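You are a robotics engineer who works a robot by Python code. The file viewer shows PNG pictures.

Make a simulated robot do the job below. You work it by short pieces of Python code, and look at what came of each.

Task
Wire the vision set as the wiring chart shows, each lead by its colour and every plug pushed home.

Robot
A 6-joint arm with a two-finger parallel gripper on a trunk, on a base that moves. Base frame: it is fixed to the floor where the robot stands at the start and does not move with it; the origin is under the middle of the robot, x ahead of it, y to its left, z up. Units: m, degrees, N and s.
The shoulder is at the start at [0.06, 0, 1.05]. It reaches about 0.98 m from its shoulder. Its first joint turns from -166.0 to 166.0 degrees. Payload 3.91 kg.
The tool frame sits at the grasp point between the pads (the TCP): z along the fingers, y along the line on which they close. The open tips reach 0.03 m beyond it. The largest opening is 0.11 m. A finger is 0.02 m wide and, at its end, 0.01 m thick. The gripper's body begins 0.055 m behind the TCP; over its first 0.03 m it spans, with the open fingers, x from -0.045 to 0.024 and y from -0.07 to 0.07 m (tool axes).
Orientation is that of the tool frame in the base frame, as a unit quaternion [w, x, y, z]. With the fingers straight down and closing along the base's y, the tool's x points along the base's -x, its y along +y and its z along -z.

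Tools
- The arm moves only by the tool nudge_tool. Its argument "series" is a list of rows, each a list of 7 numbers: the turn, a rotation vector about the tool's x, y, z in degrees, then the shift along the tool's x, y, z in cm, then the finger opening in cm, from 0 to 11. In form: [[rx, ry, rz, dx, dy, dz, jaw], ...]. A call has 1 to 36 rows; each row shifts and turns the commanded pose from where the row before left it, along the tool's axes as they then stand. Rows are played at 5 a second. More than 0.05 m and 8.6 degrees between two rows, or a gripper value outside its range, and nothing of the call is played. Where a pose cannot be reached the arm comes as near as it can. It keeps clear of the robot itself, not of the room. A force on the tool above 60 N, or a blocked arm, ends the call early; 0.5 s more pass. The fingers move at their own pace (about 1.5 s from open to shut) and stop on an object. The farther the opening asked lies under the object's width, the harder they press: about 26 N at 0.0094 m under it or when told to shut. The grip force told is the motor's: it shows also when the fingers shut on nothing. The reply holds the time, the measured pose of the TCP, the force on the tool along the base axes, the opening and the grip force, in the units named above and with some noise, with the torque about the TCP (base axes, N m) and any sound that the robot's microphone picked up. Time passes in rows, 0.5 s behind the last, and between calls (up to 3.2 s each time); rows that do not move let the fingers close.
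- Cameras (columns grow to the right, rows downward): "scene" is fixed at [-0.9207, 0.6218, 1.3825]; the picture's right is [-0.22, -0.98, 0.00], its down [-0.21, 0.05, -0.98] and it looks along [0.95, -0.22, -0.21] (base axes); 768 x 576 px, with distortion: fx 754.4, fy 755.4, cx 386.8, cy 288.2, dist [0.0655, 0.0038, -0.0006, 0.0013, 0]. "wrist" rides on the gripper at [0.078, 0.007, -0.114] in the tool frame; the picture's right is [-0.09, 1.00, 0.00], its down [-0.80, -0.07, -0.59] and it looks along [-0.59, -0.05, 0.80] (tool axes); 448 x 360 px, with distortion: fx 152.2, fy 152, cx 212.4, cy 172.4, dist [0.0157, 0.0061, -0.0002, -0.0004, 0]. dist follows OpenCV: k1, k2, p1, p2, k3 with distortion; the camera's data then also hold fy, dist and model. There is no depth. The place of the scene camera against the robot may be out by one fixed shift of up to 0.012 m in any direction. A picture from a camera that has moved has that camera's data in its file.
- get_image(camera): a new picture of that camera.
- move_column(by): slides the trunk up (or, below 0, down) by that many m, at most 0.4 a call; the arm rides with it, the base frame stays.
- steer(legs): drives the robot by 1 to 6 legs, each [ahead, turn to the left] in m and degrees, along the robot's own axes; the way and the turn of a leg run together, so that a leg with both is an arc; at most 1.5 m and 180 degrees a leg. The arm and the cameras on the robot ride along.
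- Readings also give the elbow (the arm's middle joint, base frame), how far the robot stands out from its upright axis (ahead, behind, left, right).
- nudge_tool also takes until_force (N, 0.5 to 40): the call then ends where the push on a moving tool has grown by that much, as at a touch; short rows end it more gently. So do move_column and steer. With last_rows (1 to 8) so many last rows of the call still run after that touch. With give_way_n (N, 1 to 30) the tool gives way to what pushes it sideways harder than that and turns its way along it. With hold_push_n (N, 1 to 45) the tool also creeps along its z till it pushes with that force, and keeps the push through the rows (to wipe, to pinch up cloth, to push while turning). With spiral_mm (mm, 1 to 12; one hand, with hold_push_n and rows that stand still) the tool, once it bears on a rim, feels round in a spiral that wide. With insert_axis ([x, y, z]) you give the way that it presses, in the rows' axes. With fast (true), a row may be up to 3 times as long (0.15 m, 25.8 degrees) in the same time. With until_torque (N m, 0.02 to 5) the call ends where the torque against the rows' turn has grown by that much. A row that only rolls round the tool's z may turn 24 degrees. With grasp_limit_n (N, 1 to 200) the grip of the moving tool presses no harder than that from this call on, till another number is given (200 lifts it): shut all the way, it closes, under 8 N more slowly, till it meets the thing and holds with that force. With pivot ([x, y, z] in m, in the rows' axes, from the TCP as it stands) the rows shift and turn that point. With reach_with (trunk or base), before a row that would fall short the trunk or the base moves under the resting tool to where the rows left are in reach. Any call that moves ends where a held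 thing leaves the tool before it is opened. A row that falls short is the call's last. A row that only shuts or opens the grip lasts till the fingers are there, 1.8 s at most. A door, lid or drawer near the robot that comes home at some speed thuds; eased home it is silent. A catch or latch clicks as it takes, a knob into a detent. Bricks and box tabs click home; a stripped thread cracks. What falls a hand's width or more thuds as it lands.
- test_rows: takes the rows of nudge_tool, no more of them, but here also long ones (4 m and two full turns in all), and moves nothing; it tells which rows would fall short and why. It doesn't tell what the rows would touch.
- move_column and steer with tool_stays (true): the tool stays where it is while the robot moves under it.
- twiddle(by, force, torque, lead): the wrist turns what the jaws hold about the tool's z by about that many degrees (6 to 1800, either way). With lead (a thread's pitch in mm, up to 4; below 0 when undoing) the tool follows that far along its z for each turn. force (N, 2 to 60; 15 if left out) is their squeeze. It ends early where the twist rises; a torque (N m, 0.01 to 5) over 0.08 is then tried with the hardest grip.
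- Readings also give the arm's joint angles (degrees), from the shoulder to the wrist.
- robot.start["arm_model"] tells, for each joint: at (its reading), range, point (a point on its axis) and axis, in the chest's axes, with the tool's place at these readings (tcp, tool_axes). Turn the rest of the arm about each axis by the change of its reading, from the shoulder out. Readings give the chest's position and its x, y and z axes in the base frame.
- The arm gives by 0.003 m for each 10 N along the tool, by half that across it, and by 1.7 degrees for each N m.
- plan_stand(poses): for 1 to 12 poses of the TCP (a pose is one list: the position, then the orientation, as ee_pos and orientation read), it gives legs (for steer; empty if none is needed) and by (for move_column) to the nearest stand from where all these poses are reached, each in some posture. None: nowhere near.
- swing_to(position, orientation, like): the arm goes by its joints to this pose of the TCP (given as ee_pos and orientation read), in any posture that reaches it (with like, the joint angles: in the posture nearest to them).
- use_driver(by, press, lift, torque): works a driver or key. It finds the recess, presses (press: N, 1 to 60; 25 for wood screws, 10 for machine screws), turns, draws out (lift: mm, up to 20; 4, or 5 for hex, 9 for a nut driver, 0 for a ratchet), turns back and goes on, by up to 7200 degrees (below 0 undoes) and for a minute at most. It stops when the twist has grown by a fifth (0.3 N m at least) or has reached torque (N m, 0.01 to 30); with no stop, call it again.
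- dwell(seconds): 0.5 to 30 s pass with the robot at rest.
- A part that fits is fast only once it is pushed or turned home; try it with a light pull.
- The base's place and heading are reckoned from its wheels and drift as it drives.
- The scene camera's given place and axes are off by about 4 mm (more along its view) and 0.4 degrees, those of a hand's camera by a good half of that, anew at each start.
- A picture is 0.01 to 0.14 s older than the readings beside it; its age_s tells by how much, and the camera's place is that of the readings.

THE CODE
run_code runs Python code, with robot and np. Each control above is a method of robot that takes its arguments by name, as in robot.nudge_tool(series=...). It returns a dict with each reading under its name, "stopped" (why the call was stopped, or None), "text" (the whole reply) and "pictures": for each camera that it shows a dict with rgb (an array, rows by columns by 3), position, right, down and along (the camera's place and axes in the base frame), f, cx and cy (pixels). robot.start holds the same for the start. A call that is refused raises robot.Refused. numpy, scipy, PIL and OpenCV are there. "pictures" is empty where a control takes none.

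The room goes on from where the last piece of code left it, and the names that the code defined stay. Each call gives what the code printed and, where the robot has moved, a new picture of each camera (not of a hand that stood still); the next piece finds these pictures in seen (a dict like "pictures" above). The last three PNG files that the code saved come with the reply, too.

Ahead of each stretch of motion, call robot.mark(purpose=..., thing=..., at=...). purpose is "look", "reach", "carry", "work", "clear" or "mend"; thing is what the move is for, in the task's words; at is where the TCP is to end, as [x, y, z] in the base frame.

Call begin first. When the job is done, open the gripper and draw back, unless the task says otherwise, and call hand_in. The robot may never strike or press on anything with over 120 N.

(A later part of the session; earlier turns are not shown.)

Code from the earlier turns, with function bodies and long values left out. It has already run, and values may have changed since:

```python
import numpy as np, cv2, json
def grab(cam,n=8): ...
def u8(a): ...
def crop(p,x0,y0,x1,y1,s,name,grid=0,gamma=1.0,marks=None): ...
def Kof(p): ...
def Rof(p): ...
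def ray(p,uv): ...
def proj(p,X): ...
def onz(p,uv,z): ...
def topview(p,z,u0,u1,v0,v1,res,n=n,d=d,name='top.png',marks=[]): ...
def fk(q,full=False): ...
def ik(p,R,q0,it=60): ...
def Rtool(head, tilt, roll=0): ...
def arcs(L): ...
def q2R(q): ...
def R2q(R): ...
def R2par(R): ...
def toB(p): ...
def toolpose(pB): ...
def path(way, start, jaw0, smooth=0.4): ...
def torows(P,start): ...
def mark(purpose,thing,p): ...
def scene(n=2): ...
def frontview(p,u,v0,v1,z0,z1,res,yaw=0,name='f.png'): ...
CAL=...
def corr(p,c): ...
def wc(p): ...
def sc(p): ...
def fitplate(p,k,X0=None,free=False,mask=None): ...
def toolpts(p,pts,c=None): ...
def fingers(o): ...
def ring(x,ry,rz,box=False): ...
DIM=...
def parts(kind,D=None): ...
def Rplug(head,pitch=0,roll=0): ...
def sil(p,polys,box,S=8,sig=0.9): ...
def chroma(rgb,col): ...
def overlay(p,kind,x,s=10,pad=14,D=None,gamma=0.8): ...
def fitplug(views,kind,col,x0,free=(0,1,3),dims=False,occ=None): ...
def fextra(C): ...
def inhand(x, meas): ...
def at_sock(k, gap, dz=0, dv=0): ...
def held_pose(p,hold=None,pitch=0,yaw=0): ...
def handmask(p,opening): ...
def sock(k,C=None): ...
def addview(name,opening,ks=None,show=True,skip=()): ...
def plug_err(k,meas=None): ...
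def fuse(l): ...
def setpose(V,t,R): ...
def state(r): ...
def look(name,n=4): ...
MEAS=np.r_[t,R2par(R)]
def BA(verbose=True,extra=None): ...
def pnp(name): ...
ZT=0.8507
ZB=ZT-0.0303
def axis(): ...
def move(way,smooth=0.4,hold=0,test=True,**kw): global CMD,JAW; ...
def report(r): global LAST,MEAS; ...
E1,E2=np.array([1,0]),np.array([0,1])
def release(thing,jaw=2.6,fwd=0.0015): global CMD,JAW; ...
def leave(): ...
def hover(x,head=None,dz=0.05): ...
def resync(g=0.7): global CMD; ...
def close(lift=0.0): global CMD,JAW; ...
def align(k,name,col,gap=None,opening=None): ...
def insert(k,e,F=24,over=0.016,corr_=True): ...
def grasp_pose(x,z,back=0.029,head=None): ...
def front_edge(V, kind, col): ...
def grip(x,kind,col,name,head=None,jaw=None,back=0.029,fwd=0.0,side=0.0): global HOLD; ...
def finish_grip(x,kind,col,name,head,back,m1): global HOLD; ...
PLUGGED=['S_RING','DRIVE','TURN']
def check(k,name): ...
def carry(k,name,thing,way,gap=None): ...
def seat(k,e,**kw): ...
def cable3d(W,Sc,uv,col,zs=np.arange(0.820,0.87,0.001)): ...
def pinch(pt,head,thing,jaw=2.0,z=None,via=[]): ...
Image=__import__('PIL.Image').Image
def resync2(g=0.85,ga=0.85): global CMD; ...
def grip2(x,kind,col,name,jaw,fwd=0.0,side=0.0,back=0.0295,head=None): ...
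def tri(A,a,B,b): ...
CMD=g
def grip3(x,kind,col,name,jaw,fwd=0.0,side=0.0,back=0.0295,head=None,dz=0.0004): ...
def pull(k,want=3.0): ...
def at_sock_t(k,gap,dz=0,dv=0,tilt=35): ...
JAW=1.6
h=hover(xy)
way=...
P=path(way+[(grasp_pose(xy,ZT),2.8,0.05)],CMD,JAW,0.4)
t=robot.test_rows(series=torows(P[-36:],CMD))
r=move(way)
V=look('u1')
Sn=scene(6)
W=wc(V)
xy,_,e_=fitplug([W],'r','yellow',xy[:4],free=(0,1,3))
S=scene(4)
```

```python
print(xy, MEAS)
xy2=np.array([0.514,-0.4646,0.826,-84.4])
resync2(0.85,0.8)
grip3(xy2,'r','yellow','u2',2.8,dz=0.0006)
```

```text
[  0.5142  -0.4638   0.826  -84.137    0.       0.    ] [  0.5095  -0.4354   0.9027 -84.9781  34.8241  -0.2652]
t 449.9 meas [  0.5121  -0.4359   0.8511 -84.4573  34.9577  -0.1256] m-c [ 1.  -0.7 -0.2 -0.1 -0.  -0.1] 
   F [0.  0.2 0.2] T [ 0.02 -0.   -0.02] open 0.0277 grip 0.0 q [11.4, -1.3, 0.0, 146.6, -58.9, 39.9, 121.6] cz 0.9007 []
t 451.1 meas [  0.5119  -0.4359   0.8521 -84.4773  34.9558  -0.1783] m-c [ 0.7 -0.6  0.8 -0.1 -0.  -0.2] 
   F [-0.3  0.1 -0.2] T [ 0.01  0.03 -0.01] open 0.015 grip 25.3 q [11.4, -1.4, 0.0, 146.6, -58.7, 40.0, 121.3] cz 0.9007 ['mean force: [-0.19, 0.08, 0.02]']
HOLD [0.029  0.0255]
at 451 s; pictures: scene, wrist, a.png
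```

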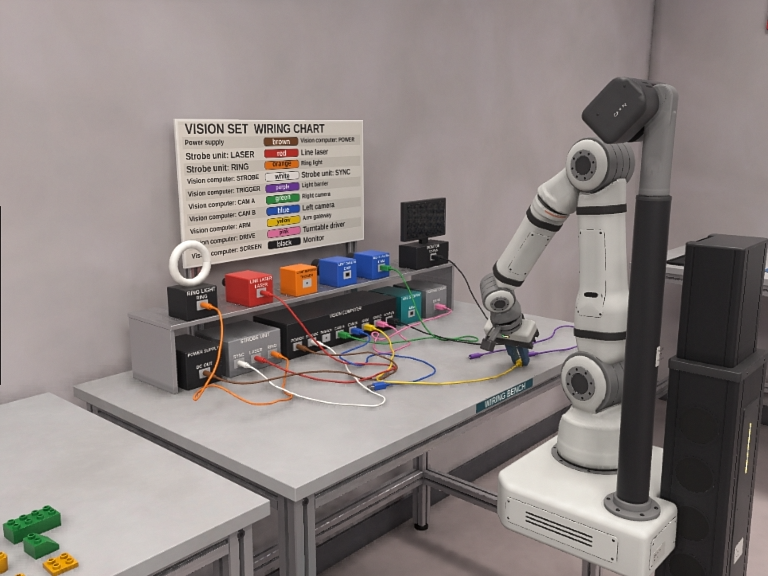

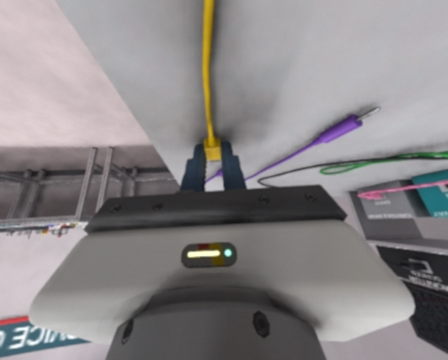

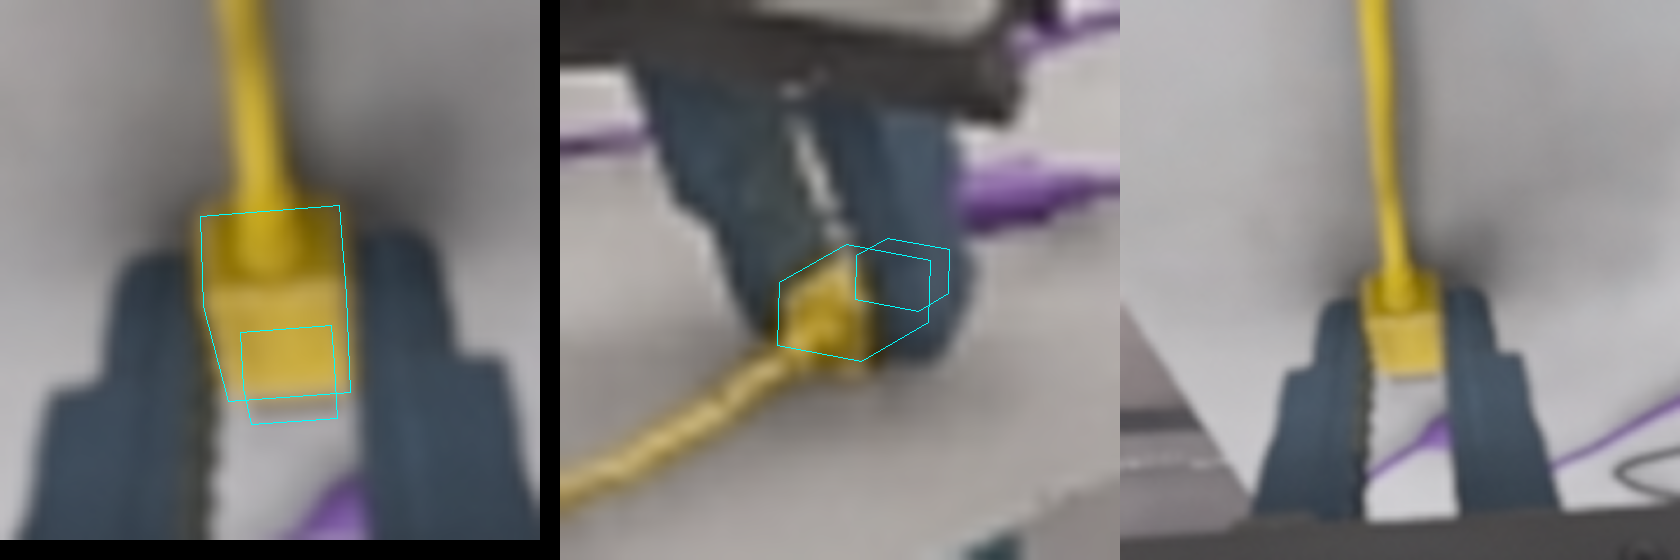

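```python
mark('carry','yellow plug to the arm gateway',at_sock('GATE',0.02))
c=CMD.copy()
r=move([(c+[0.003,0.004,0.03,0,0,0],0,0.07),(np.array([0.55,-0.425,1.0,-65,35,0]),0,0.13),(np.array([0.65,-0.49,1.03,-35,35,0]),0,0.13),(np.array([0.76,-0.555,0.98,-10,35,0]),0,0.11)])
S=scene(2); crop(S,280,250,600,420,5,'a.png')
```

```text
t 455.6 meas [ 0.7601 -0.555   0.9808 -9.9558 35.1769  0.0124] m-c [ 0.1 -0.   0.8  0.   0.2  0. ] 
   F [ 0.2  0.7 -1. ] T [-0.01 -0.   -0.02] open 0.015 grip 26.0 q [33.5, 14.9, 0.0, 101.3, 24.7, 33.3, -40.5] cz 0.9007 []
at 456 s; pictures: scene, wrist, a.png
```

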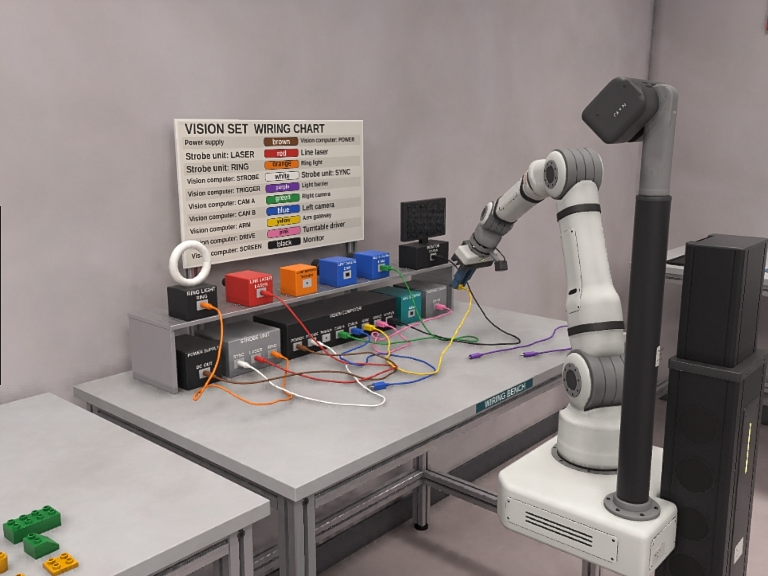

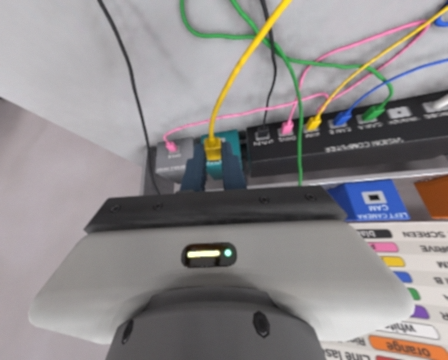

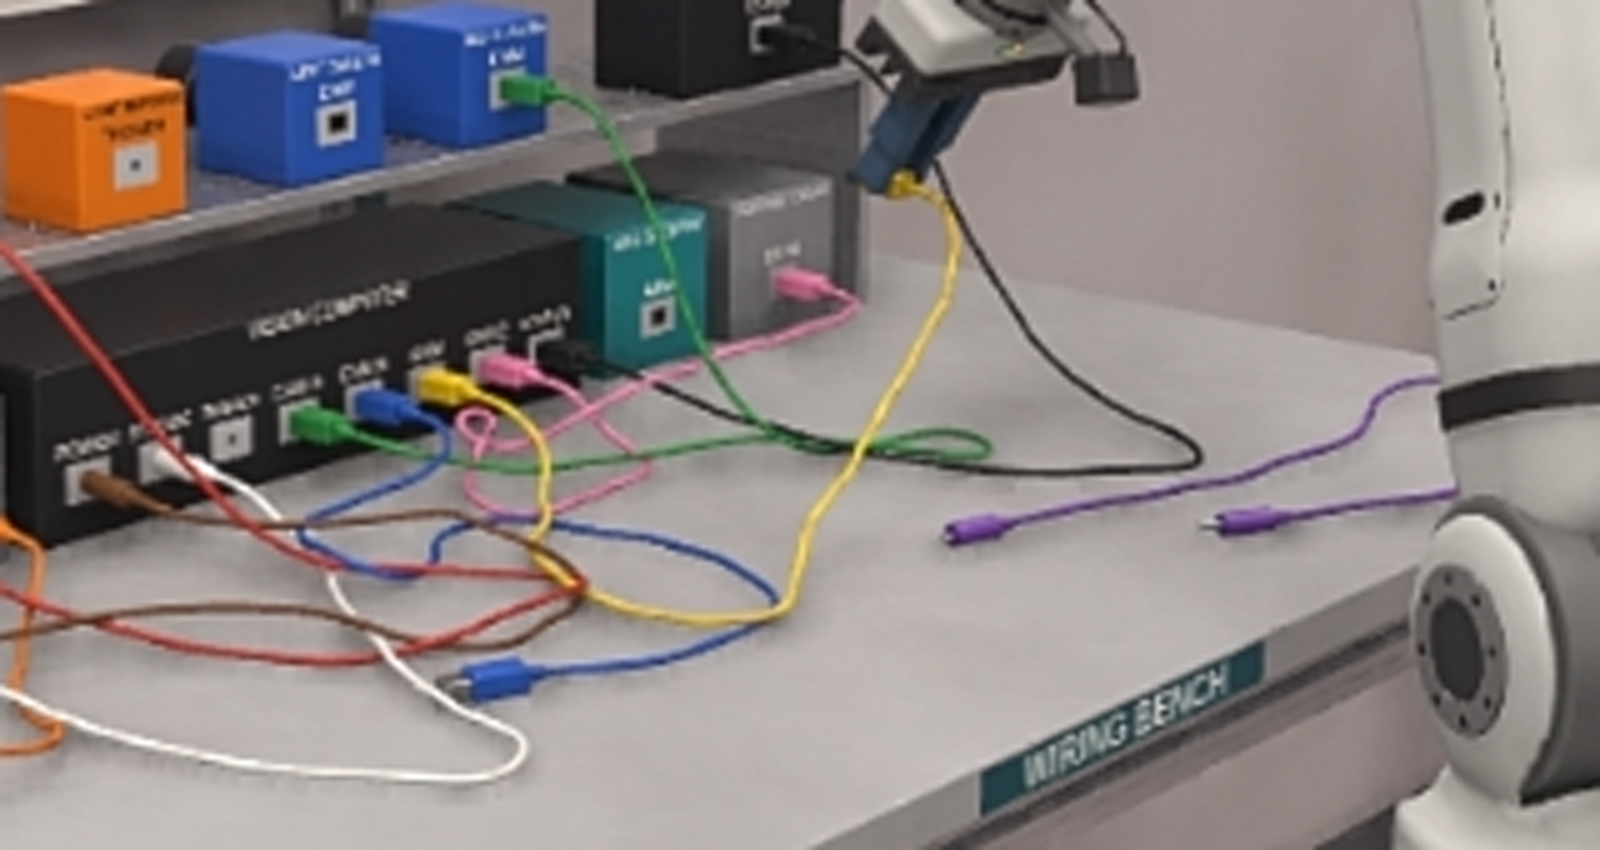

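```python
err=carry('GATE','u3','yellow plug to the arm gateway',[(np.array([0.835,-0.579,0.915,CAL['yaw'],35,0]),0,0.1)])
```

```text
t 458.8 meas [ 0.9012 -0.5798  0.8757 -0.9721 34.9115 -0.1566] m-c [-0.5 -0.5  1.1  0.  -0.1 -0.2] 
   F [-0.3  0.5 -0.3] T [-0.03  0.02 -0.02] open 0.015 grip 26.0 q [29.7, 39.9, 0.0, 78.0, 29.1, 34.0, -48.9] cz 0.9007 []

   GATE: gap 17.5 side -0.6 up 1.1 mm, yaw 0.0 pitch -0.1
   GATE: gap 17.5 side -0.6 up 1.1 mm, yaw 0.0 pitch -0.1
at 459 s; pictures: scene, wrist, a.png
```

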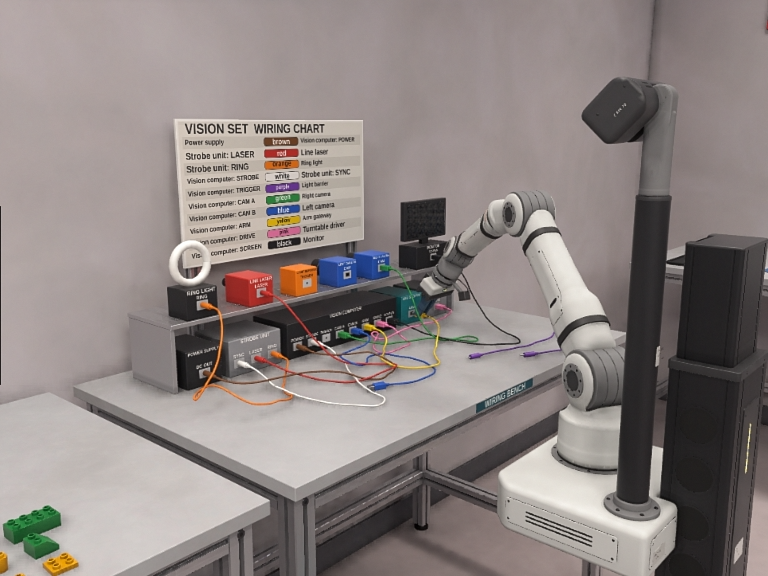

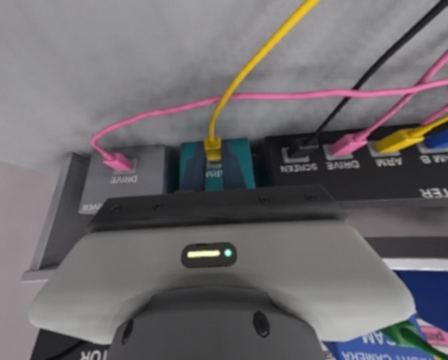

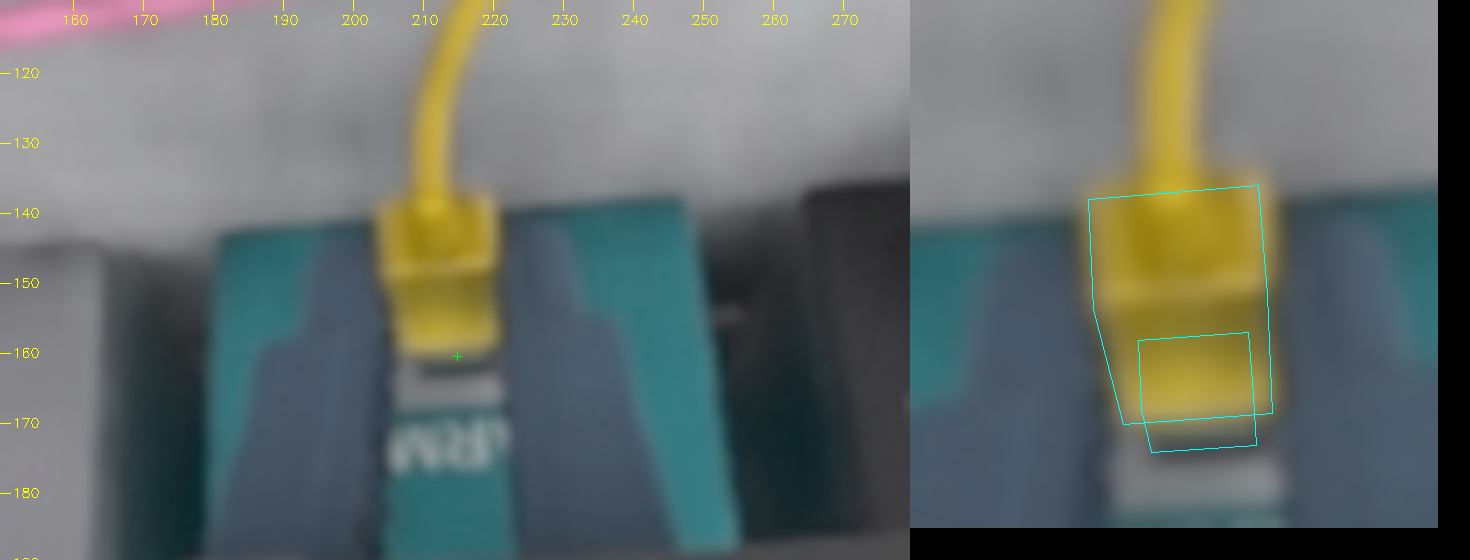

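```python
mark('work','yellow plug into the arm gateway',at_sock('GATE',0))
ok=seat('GATE',err); print(ok)
S=scene(4); crop(S,280,250,600,420,5,'b.png')
topview(S,ZB+0.005,0.42,1.0,-0.88,0.33,0.0007,n=E1,d=E2,name='top.png')
```

```text
t 462.3 meas [ 0.9181 -0.5798  0.8755 -0.6652 34.1357  0.2039] m-c [-0.  -0.8  2.   0.3 -0.9  0.2] 
   F [-6.6  1.9  1. ] T [0.06 0.1  0.05] open 0.015 grip 25.9 q [29.0, 42.5, 0.0, 73.1, 26.7, 36.7, -45.9] cz 0.9018 ['heard: snap', 'stopped in row 15: the force on the tool changed by as much as was asked; the commanded pose now lies on the r']
   heard: snap
   GATE: gap 1.0 side 0.1 up 0.5 mm, yaw 0.3 pitch -0.9
t 463.3 meas [ 0.9167 -0.5801  0.8752 -1.1511 35.5236 -0.2496] m-c [ 2.6 -1.2  1.8 -0.2  0.5 -0.2] 
   F [5.5 0.8 0.9] T [ 0.01 -0.13  0.07] open 0.015 grip 25.8 q [29.1, 41.7, 0.0, 74.9, 28.5, 34.4, -47.5] cz 0.9004 ['mean force: [3.35, 3.98, 0.94]']
   GATE: gap 1.7 side -0.8 up 1.0 mm, yaw -0.2 pitch 0.5
   PULL 5.0 N
True
at 463 s; pictures: scene, wrist, b.png, top.png
```

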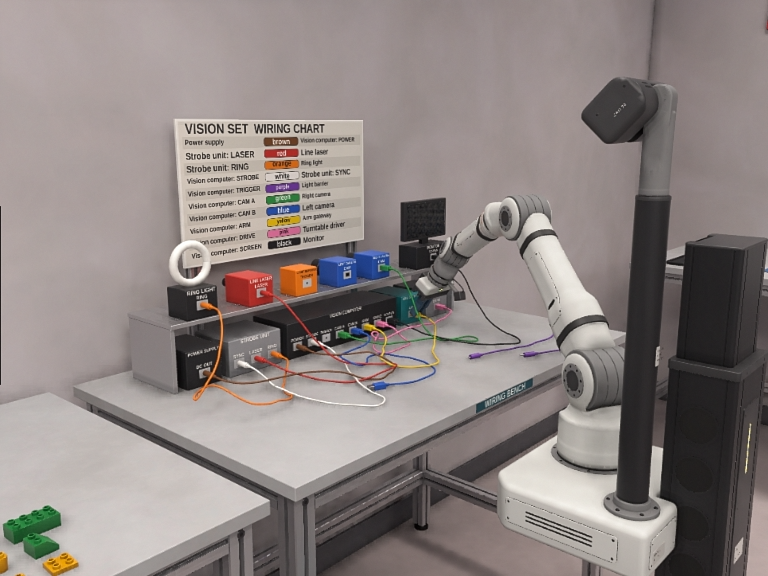

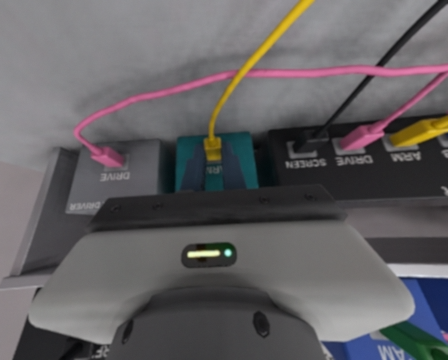

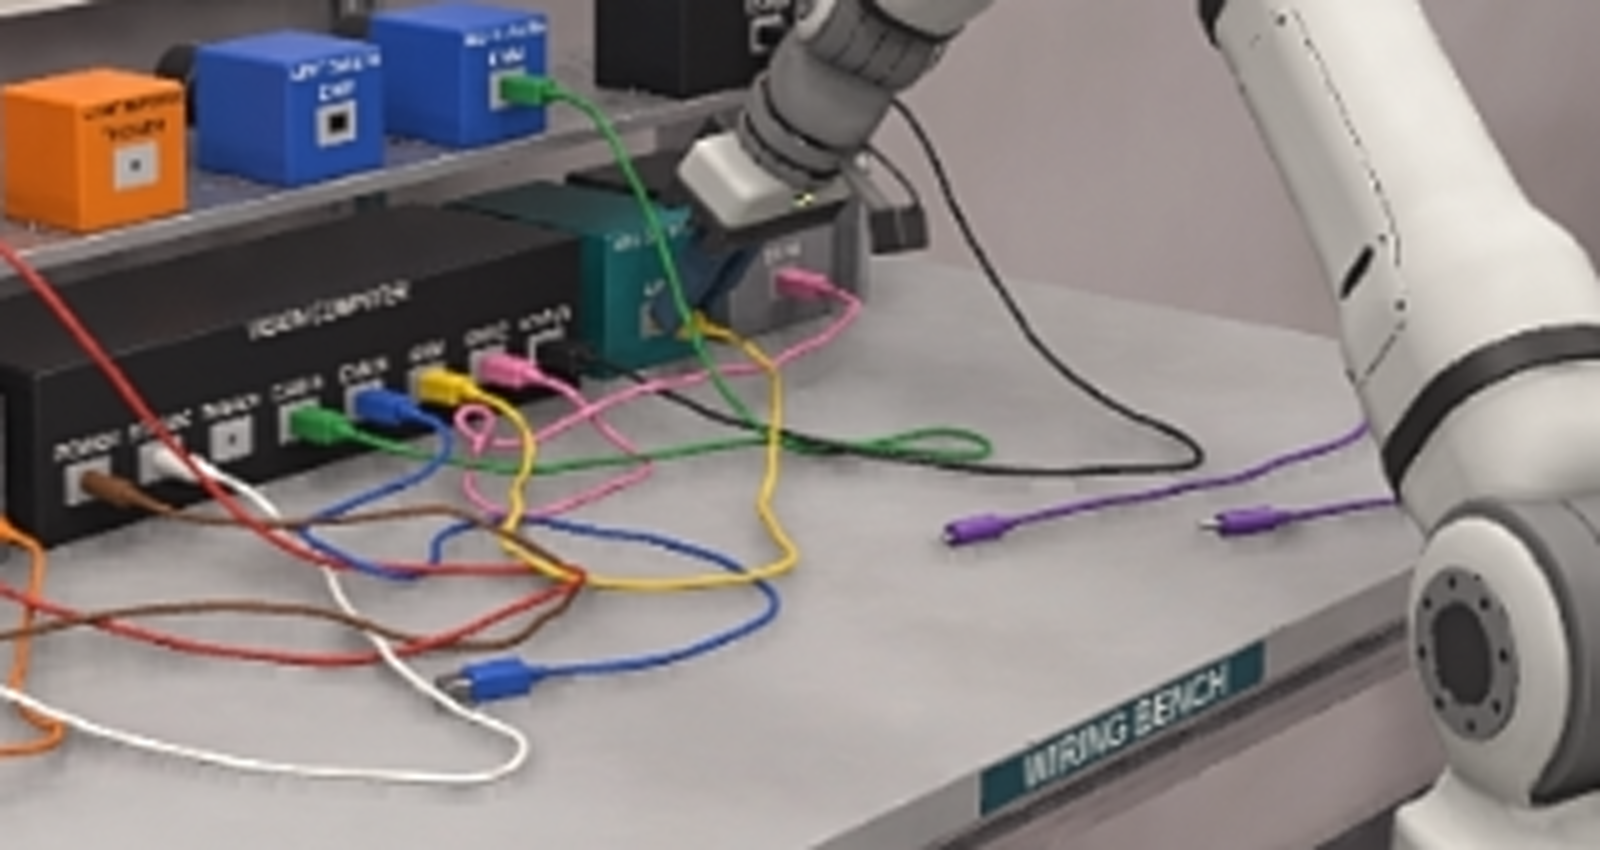

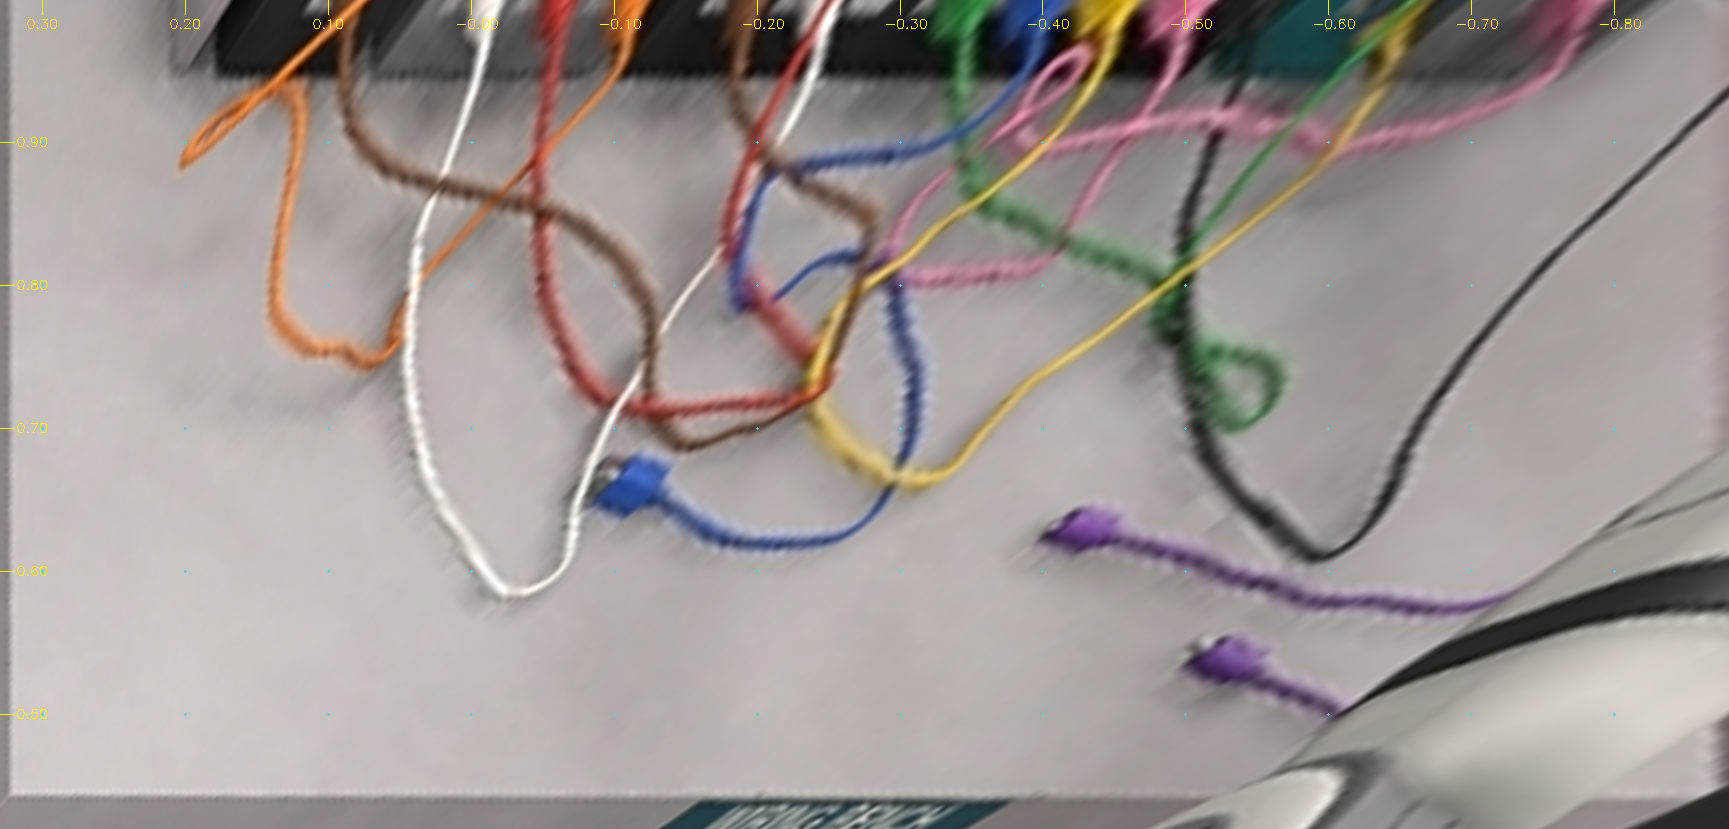

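```python
xp=np.array([0.631,-0.412,0.826,72.])
xp=fitplug([sc(S)],'j','purple',xp,free=(0,1,3)) if False else xp
release('yellow plug',2.8,fwd=0.002); resync2(0.6,0.3)
h=hover(xp); mark('reach','purple plug',h)
r=move([leave(),(np.array([0.77,-0.56,0.96,10,35,0]),2.6,0.14),(np.array([0.66,-0.49,0.945,52,35,0]),2.4,0.14),(h,2.4,0.08)])
V=look('p1')
```

```text
t 464.2 meas [ 0.9169 -0.5802  0.875  -1.0792 35.0585  0.1845] m-c [ 0.9 -1.3  1.5 -0.1  0.1  0.2] 
   F [-0.4  0.  -0.7] T [-0.02  0.03 -0.02] open 0.028 grip 0.1 q [29.2, 42.0, 0.0, 74.4, 28.3, 35.2, -47.2] cz 0.9004 []
t 468.6 meas [ 0.6227 -0.4398  0.9006 71.8798 34.9507 -0.0805] m-c [ 0.7 -0.2 -0.8 -0.1 -0.  -0.1] 
   F [-0.6 -0.1  0.1] T [0.   0.04 0.03] open 0.0241 grip 0.0 q [39.3, 15.5, 0.0, 114.3, 35.1, 68.4, -129.7] cz 0.9004 []
at 469 s; pictures: scene, wrist
```

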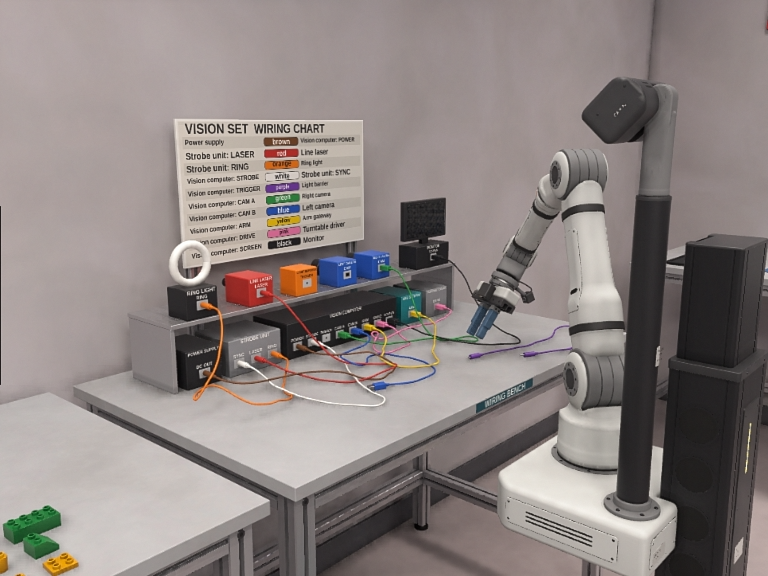

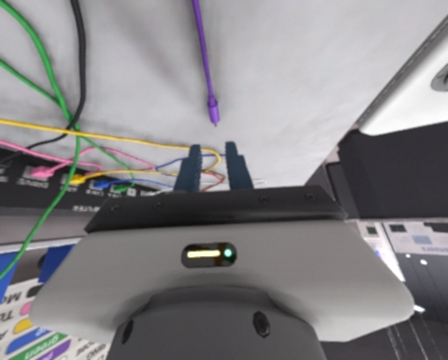

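```python
print(DIM)
S=scene(4)
xp0=np.array([0.629,-0.412,ZB+DIM['j']['w']/2,72.])
xp,_,e=fitplug([wc(V)],'j','purple',xp0); print(xp,e)
xp,_,e=fitplug([wc(V)],'j','purple',xp); print(xp,e)
xq,_,e=fitplug([wc(V),sc(S)],'j','purple',xp); print(xq,e)
xr,_,e=fitplug([wc(V),sc(S)],'j','purple',xp,free=(0,1,2,3)); print(xr,e)
Image.fromarray(np.hstack([overlay(wc(V),'j',xq),overlay(sc(S),'j',xq)])).save('a.png')
crop(S,380,290,460,330,16,'b.png')
```

```text
{'b': {'L': 0.028, 'w': 0.0112, 'h': 0.0112, 'tip': 0.01, 'tw': 0.0055, 'th': 0.0055}, 'j': {'L': 0.028, 'w': 0.011, 'h': 0.011, 'tip': 0.013, 'tw': 0.0035, 'th': 0.0035}, 'r': {'L': 0.026, 'w': 0.0153, 'h': 0.011, 'tip': 0.012, 'tw': 0.0115, 'th': 0.0078}, 'u': {'L': 0.027, 'w': 0.0165, 'h': 0.0102, 'tip': 0.008, 'tw': 0.011, 'th': 0.0045}, 'h': {'L': 0.024, 'w': 0.019, 'h': 0.0098, 'tip': 0.007, 'tw': 0.0125, 'th': 0.004}}
[ 0.6281 -0.4115  0.8259 74.5324  0.      0.    ] 0.040772077872862425
[ 0.6281 -0.4115  0.8259 74.5324  0.      0.    ] 0.04077188627295754
[ 0.628  -0.4115  0.8259 74.6836  0.      0.    ] 0.04087432965495405
[ 0.6282 -0.4111  0.8252 74.6348  0.      0.    ] 0.03990033594747864
at 469 s; pictures: a.png, b.png
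```

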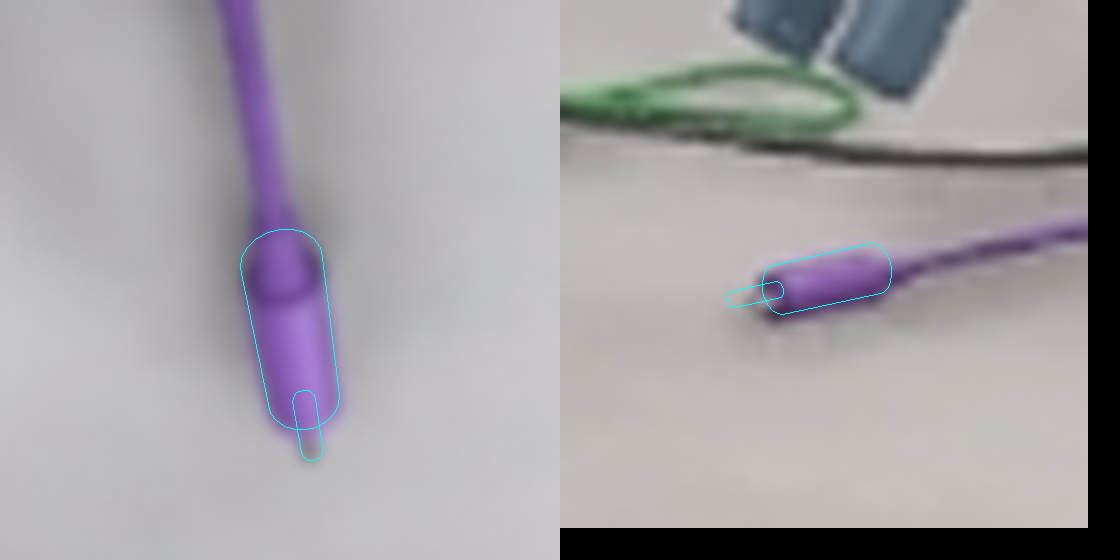

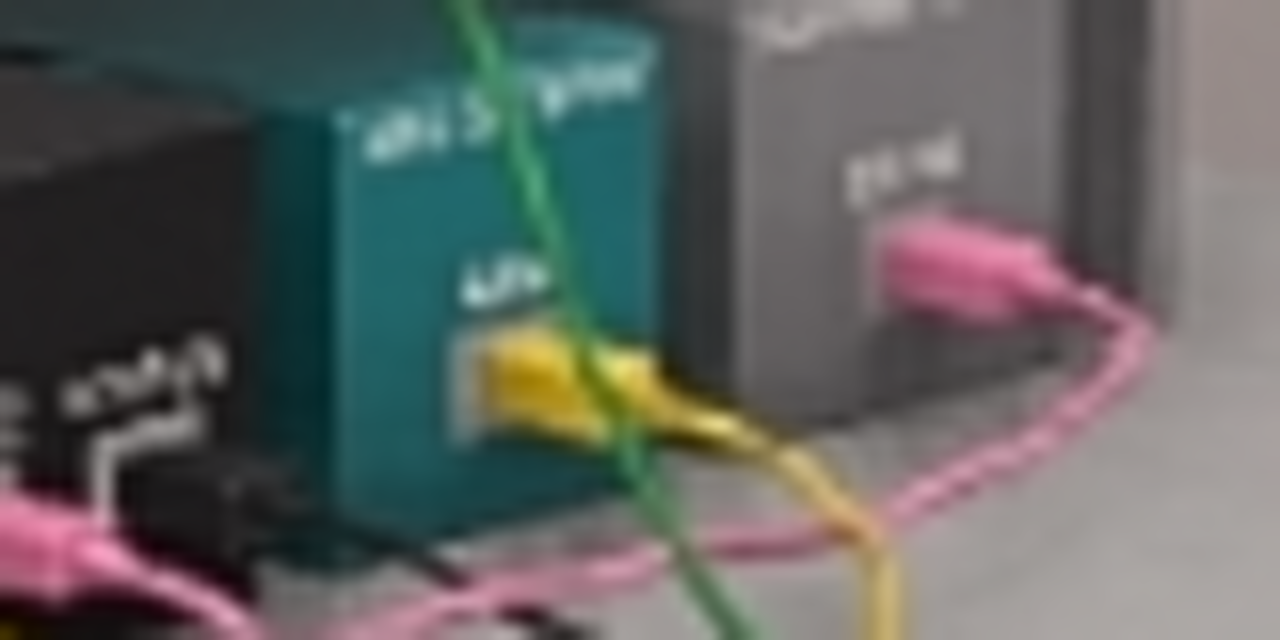

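```python
xp=np.array([0.6282,-0.4111,0.8259,74.6])
resync2(0.85,0.8)
grip3(xp,'j','purple','p2',2.4,dz=-0.0001)
```

```text
t 470.2 meas [ 0.6197 -0.4398  0.85   74.7798 35.0724  0.0268] m-c [-0.7 -0.3 -0.6  0.2  0.1  0. ] 
   F [ 0.2 -0.1  0.7] T [-0.03  0.01  0.01] open 0.0241 grip 0.0 q [39.3, 20.4, 0.0, 116.6, 35.8, 64.0, -136.0] cz 0.9004 []
t 471.0 meas [ 0.6203 -0.4398  0.8499 74.8054 35.0268 -0.0322] m-c [-0.1 -0.3 -0.7  0.2  0.  -0. ] 
   F [-0.2  1.   0.3] T [ 0.03  0.01 -0.01] open 0.0105 grip 26.3 q [39.2, 20.4, 0.0, 116.5, 35.8, 63.9, -136.0] cz 0.9004 ['mean force: [0.07, 0.04, -0.11]']
HOLD [0.0297 0.0243]
at 471 s; pictures: scene, wrist, a.png
```

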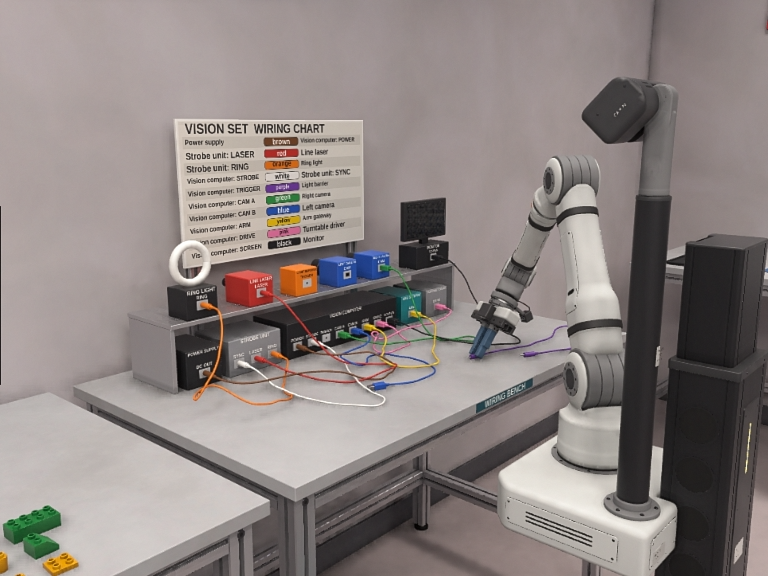

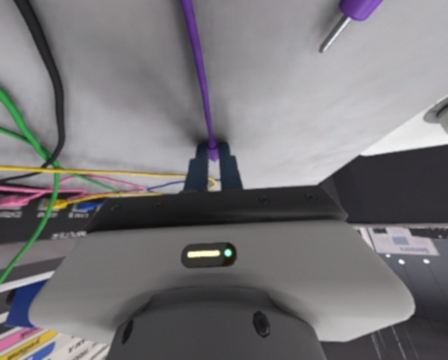

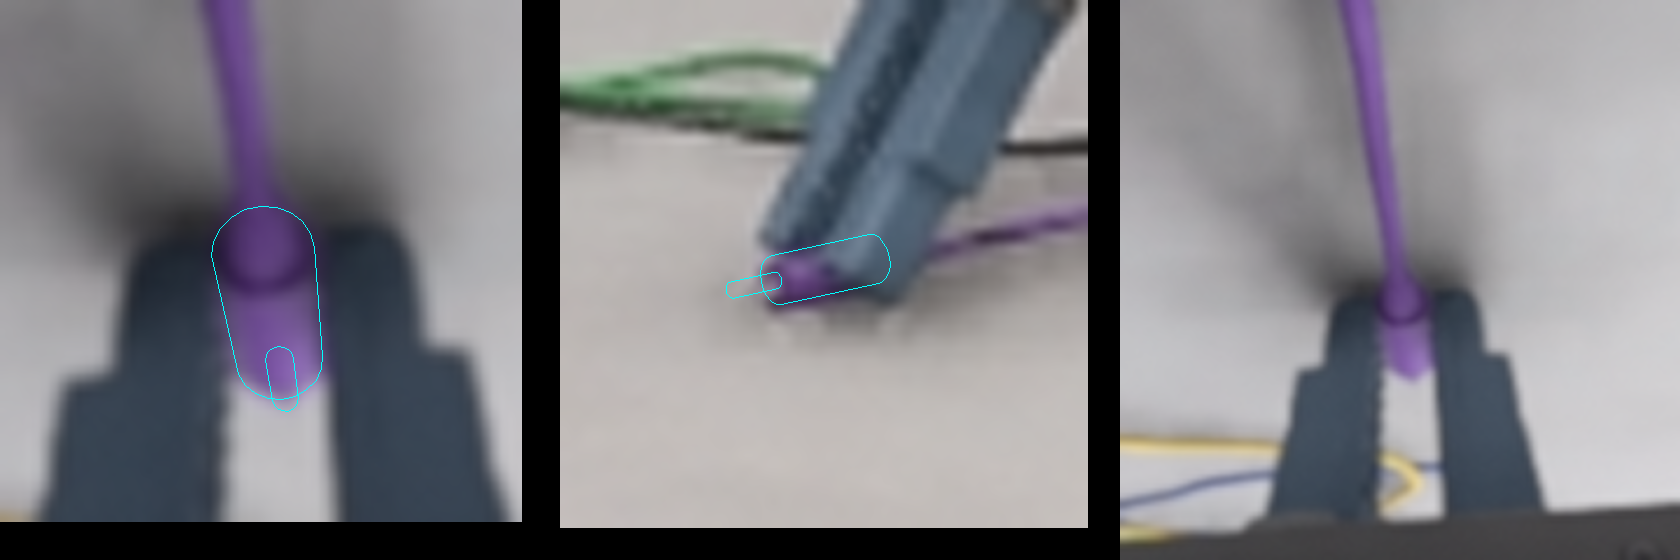

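```python
c=CMD.copy()
err=carry('TRIGGER','p3','purple plug to TRIGGER',[(c+[0.002,0.006,0.02,0,0,0],0,0.04),(np.array([0.655,-0.385,0.925,55,35,0]),0,0.08),(np.array([0.76,-0.285,0.94,18,35,0]),0,0.1),(np.array([0.855,-0.243,0.915,CAL['yaw'],35,0]),0,0.1)])
S=scene(2); crop(S,280,250,600,420,5,'b.png')
```

```text
t 477.0 meas [ 0.9069 -0.2423  0.874  -1.063  35.0792 -0.1555] m-c [ 1.3  0.2  0.7 -0.1  0.1 -0.2] 
   F [-0.3  0.5 -0.7] T [-0.04  0.02  0.  ] open 0.0105 grip 25.6 q [-2.6, 29.9, 0.0, 96.2, -7.1, 19.0, 9.7] cz 0.9004 []

   TRIGGER: gap 16.7 side 0.1 up 0.8 mm, yaw -0.1 pitch 0.1
   TRIGGER: gap 16.7 side 0.1 up 0.8 mm, yaw -0.1 pitch 0.1
at 477 s; pictures: scene, wrist, a.png, b.png
```

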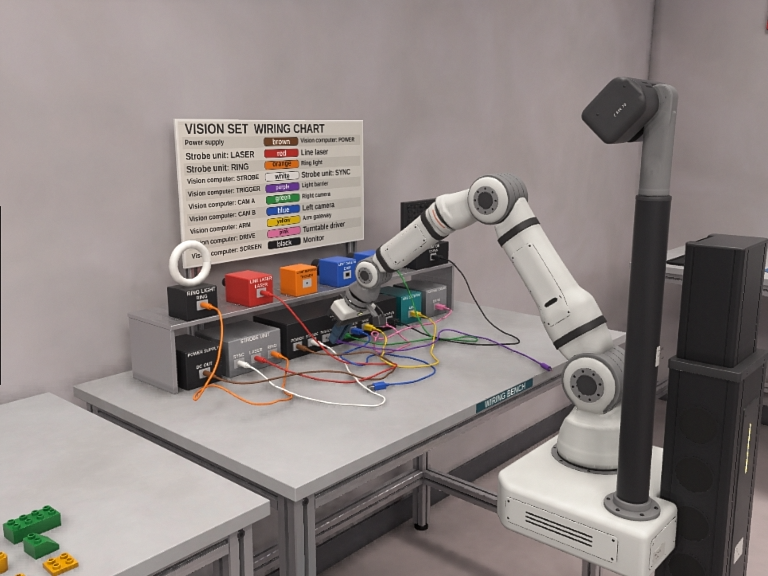

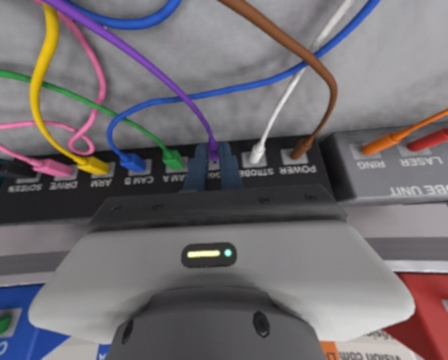

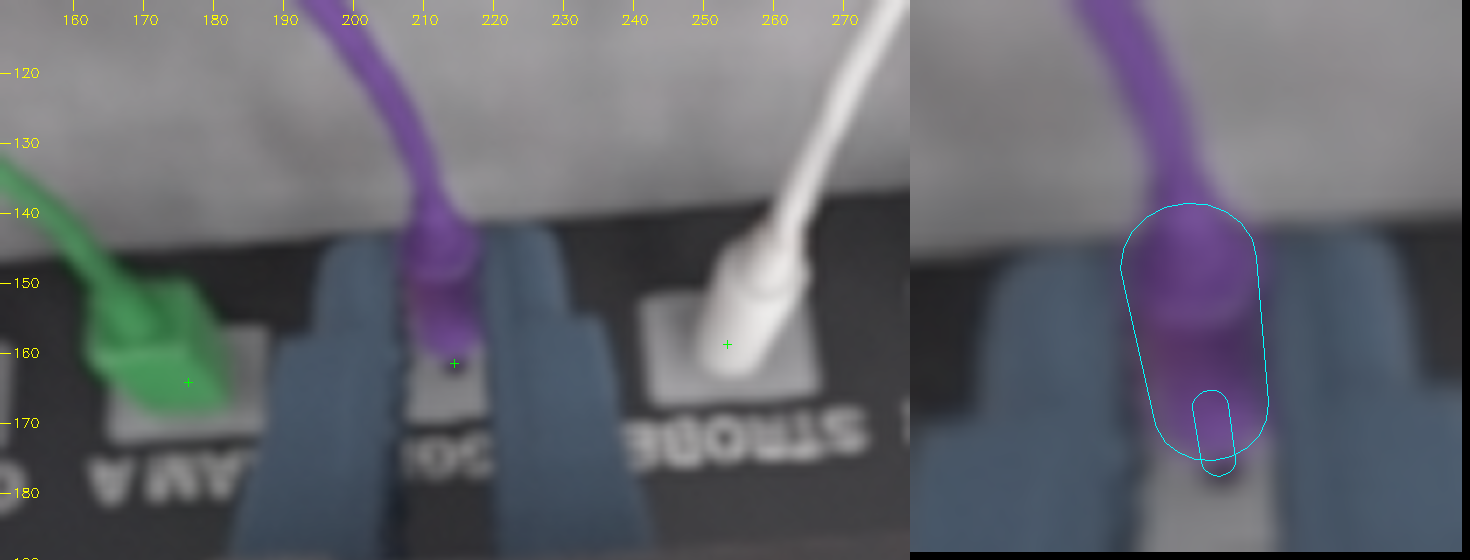

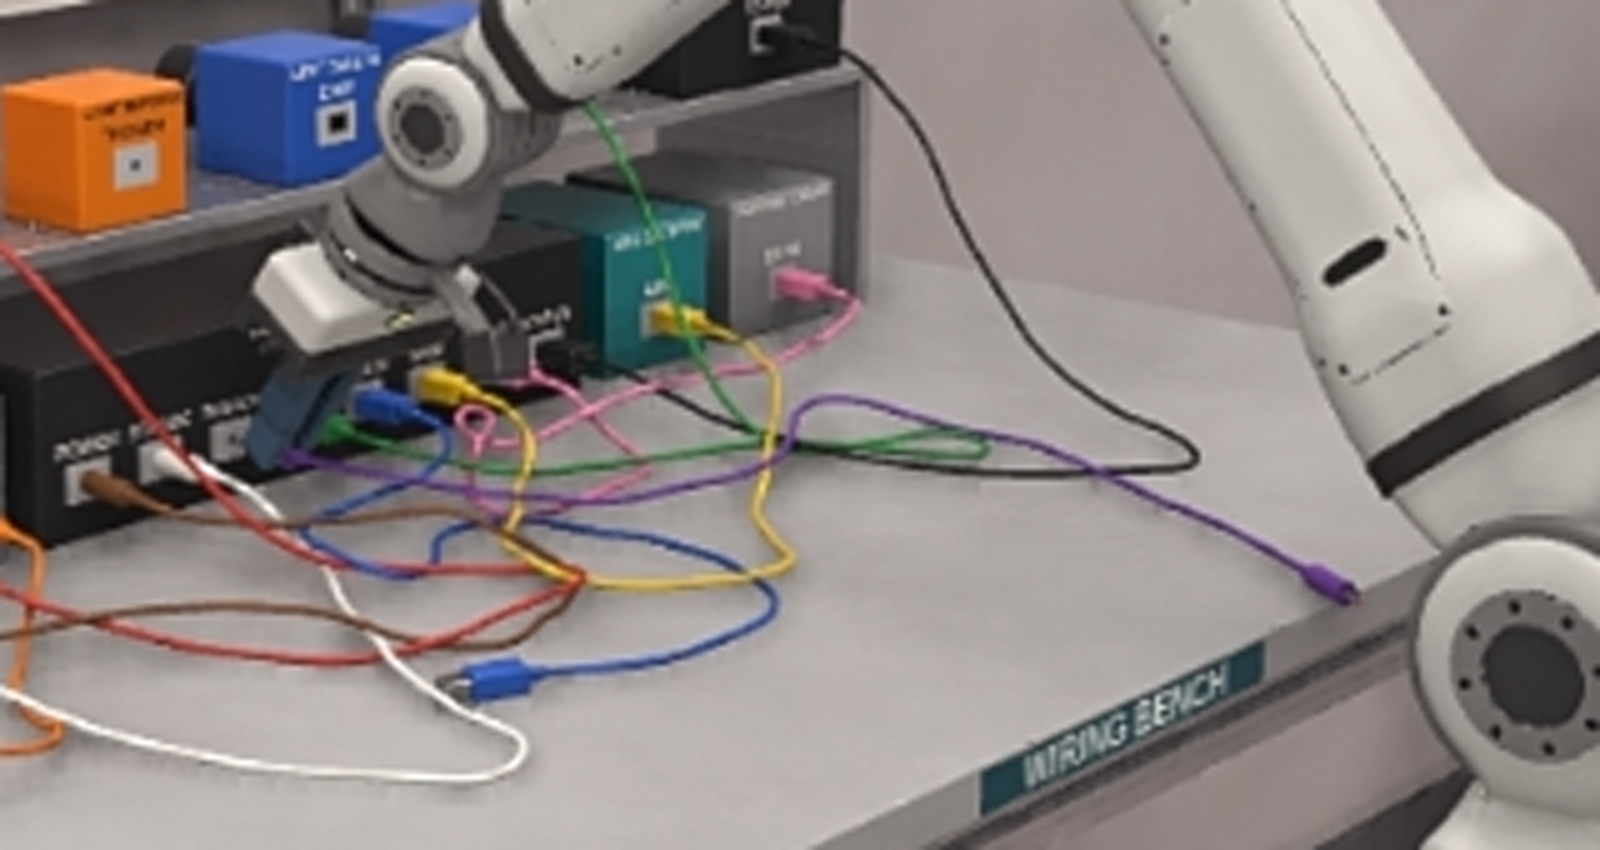

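```python
mark('work','purple plug into TRIGGER',at_sock('TRIGGER',0))
ok=seat('TRIGGER',err); print(ok)
V=look('p4'); crop(V,150,110,280,195,7,'a.png',10,gamma=0.7)
S=scene(4); crop(S,280,250,600,420,5,'b.png')
topview(S,ZB+0.005,0.40,1.0,-0.88,0.33,0.0007,n=E1,d=E2,name='top.png')
```

```text
t 481.0 meas [ 0.923  -0.2421  0.8734 -1.118  34.2633 -0.1503] m-c [ 0.   0.9  0.9 -0.1 -0.7 -0.2] 
   F [-3.7 -0.2  2.1] T [-0.01  0.13 -0.02] open 0.0105 grip 25.5 q [-2.5, 32.2, 0.0, 92.0, -6.0, 21.7, 8.6] cz 0.9004 ['heard: snap', 'stopped in row 16: the force on the tool changed by as much as was asked; the commanded pose now lies on the r']
   heard: snap
   TRIGGER: gap 1.0 side 0.6 up -0.3 mm, yaw -0.1 pitch -0.7
t 482.0 meas [ 0.9222 -0.2417  0.8732 -1.0709 35.0267 -0.2363] m-c [ 2.   1.2  0.7 -0.1  0.  -0.2] 
   F [-1.1 -0.7  2.6] T [-0.03 -0.03  0.01] open 0.0105 grip 26.0 q [-2.6, 31.9, 0.0, 92.8, -6.7, 20.5, 9.2] cz 0.9005 ['mean force: [-0.7, 0.01, 2.49]']
   TRIGGER: gap 1.4 side 1.0 up -0.0 mm, yaw -0.1 pitch 0.0
   PULL -0.6 N
True
at 482 s; pictures: scene, wrist, a.png, b.png, top.png
```

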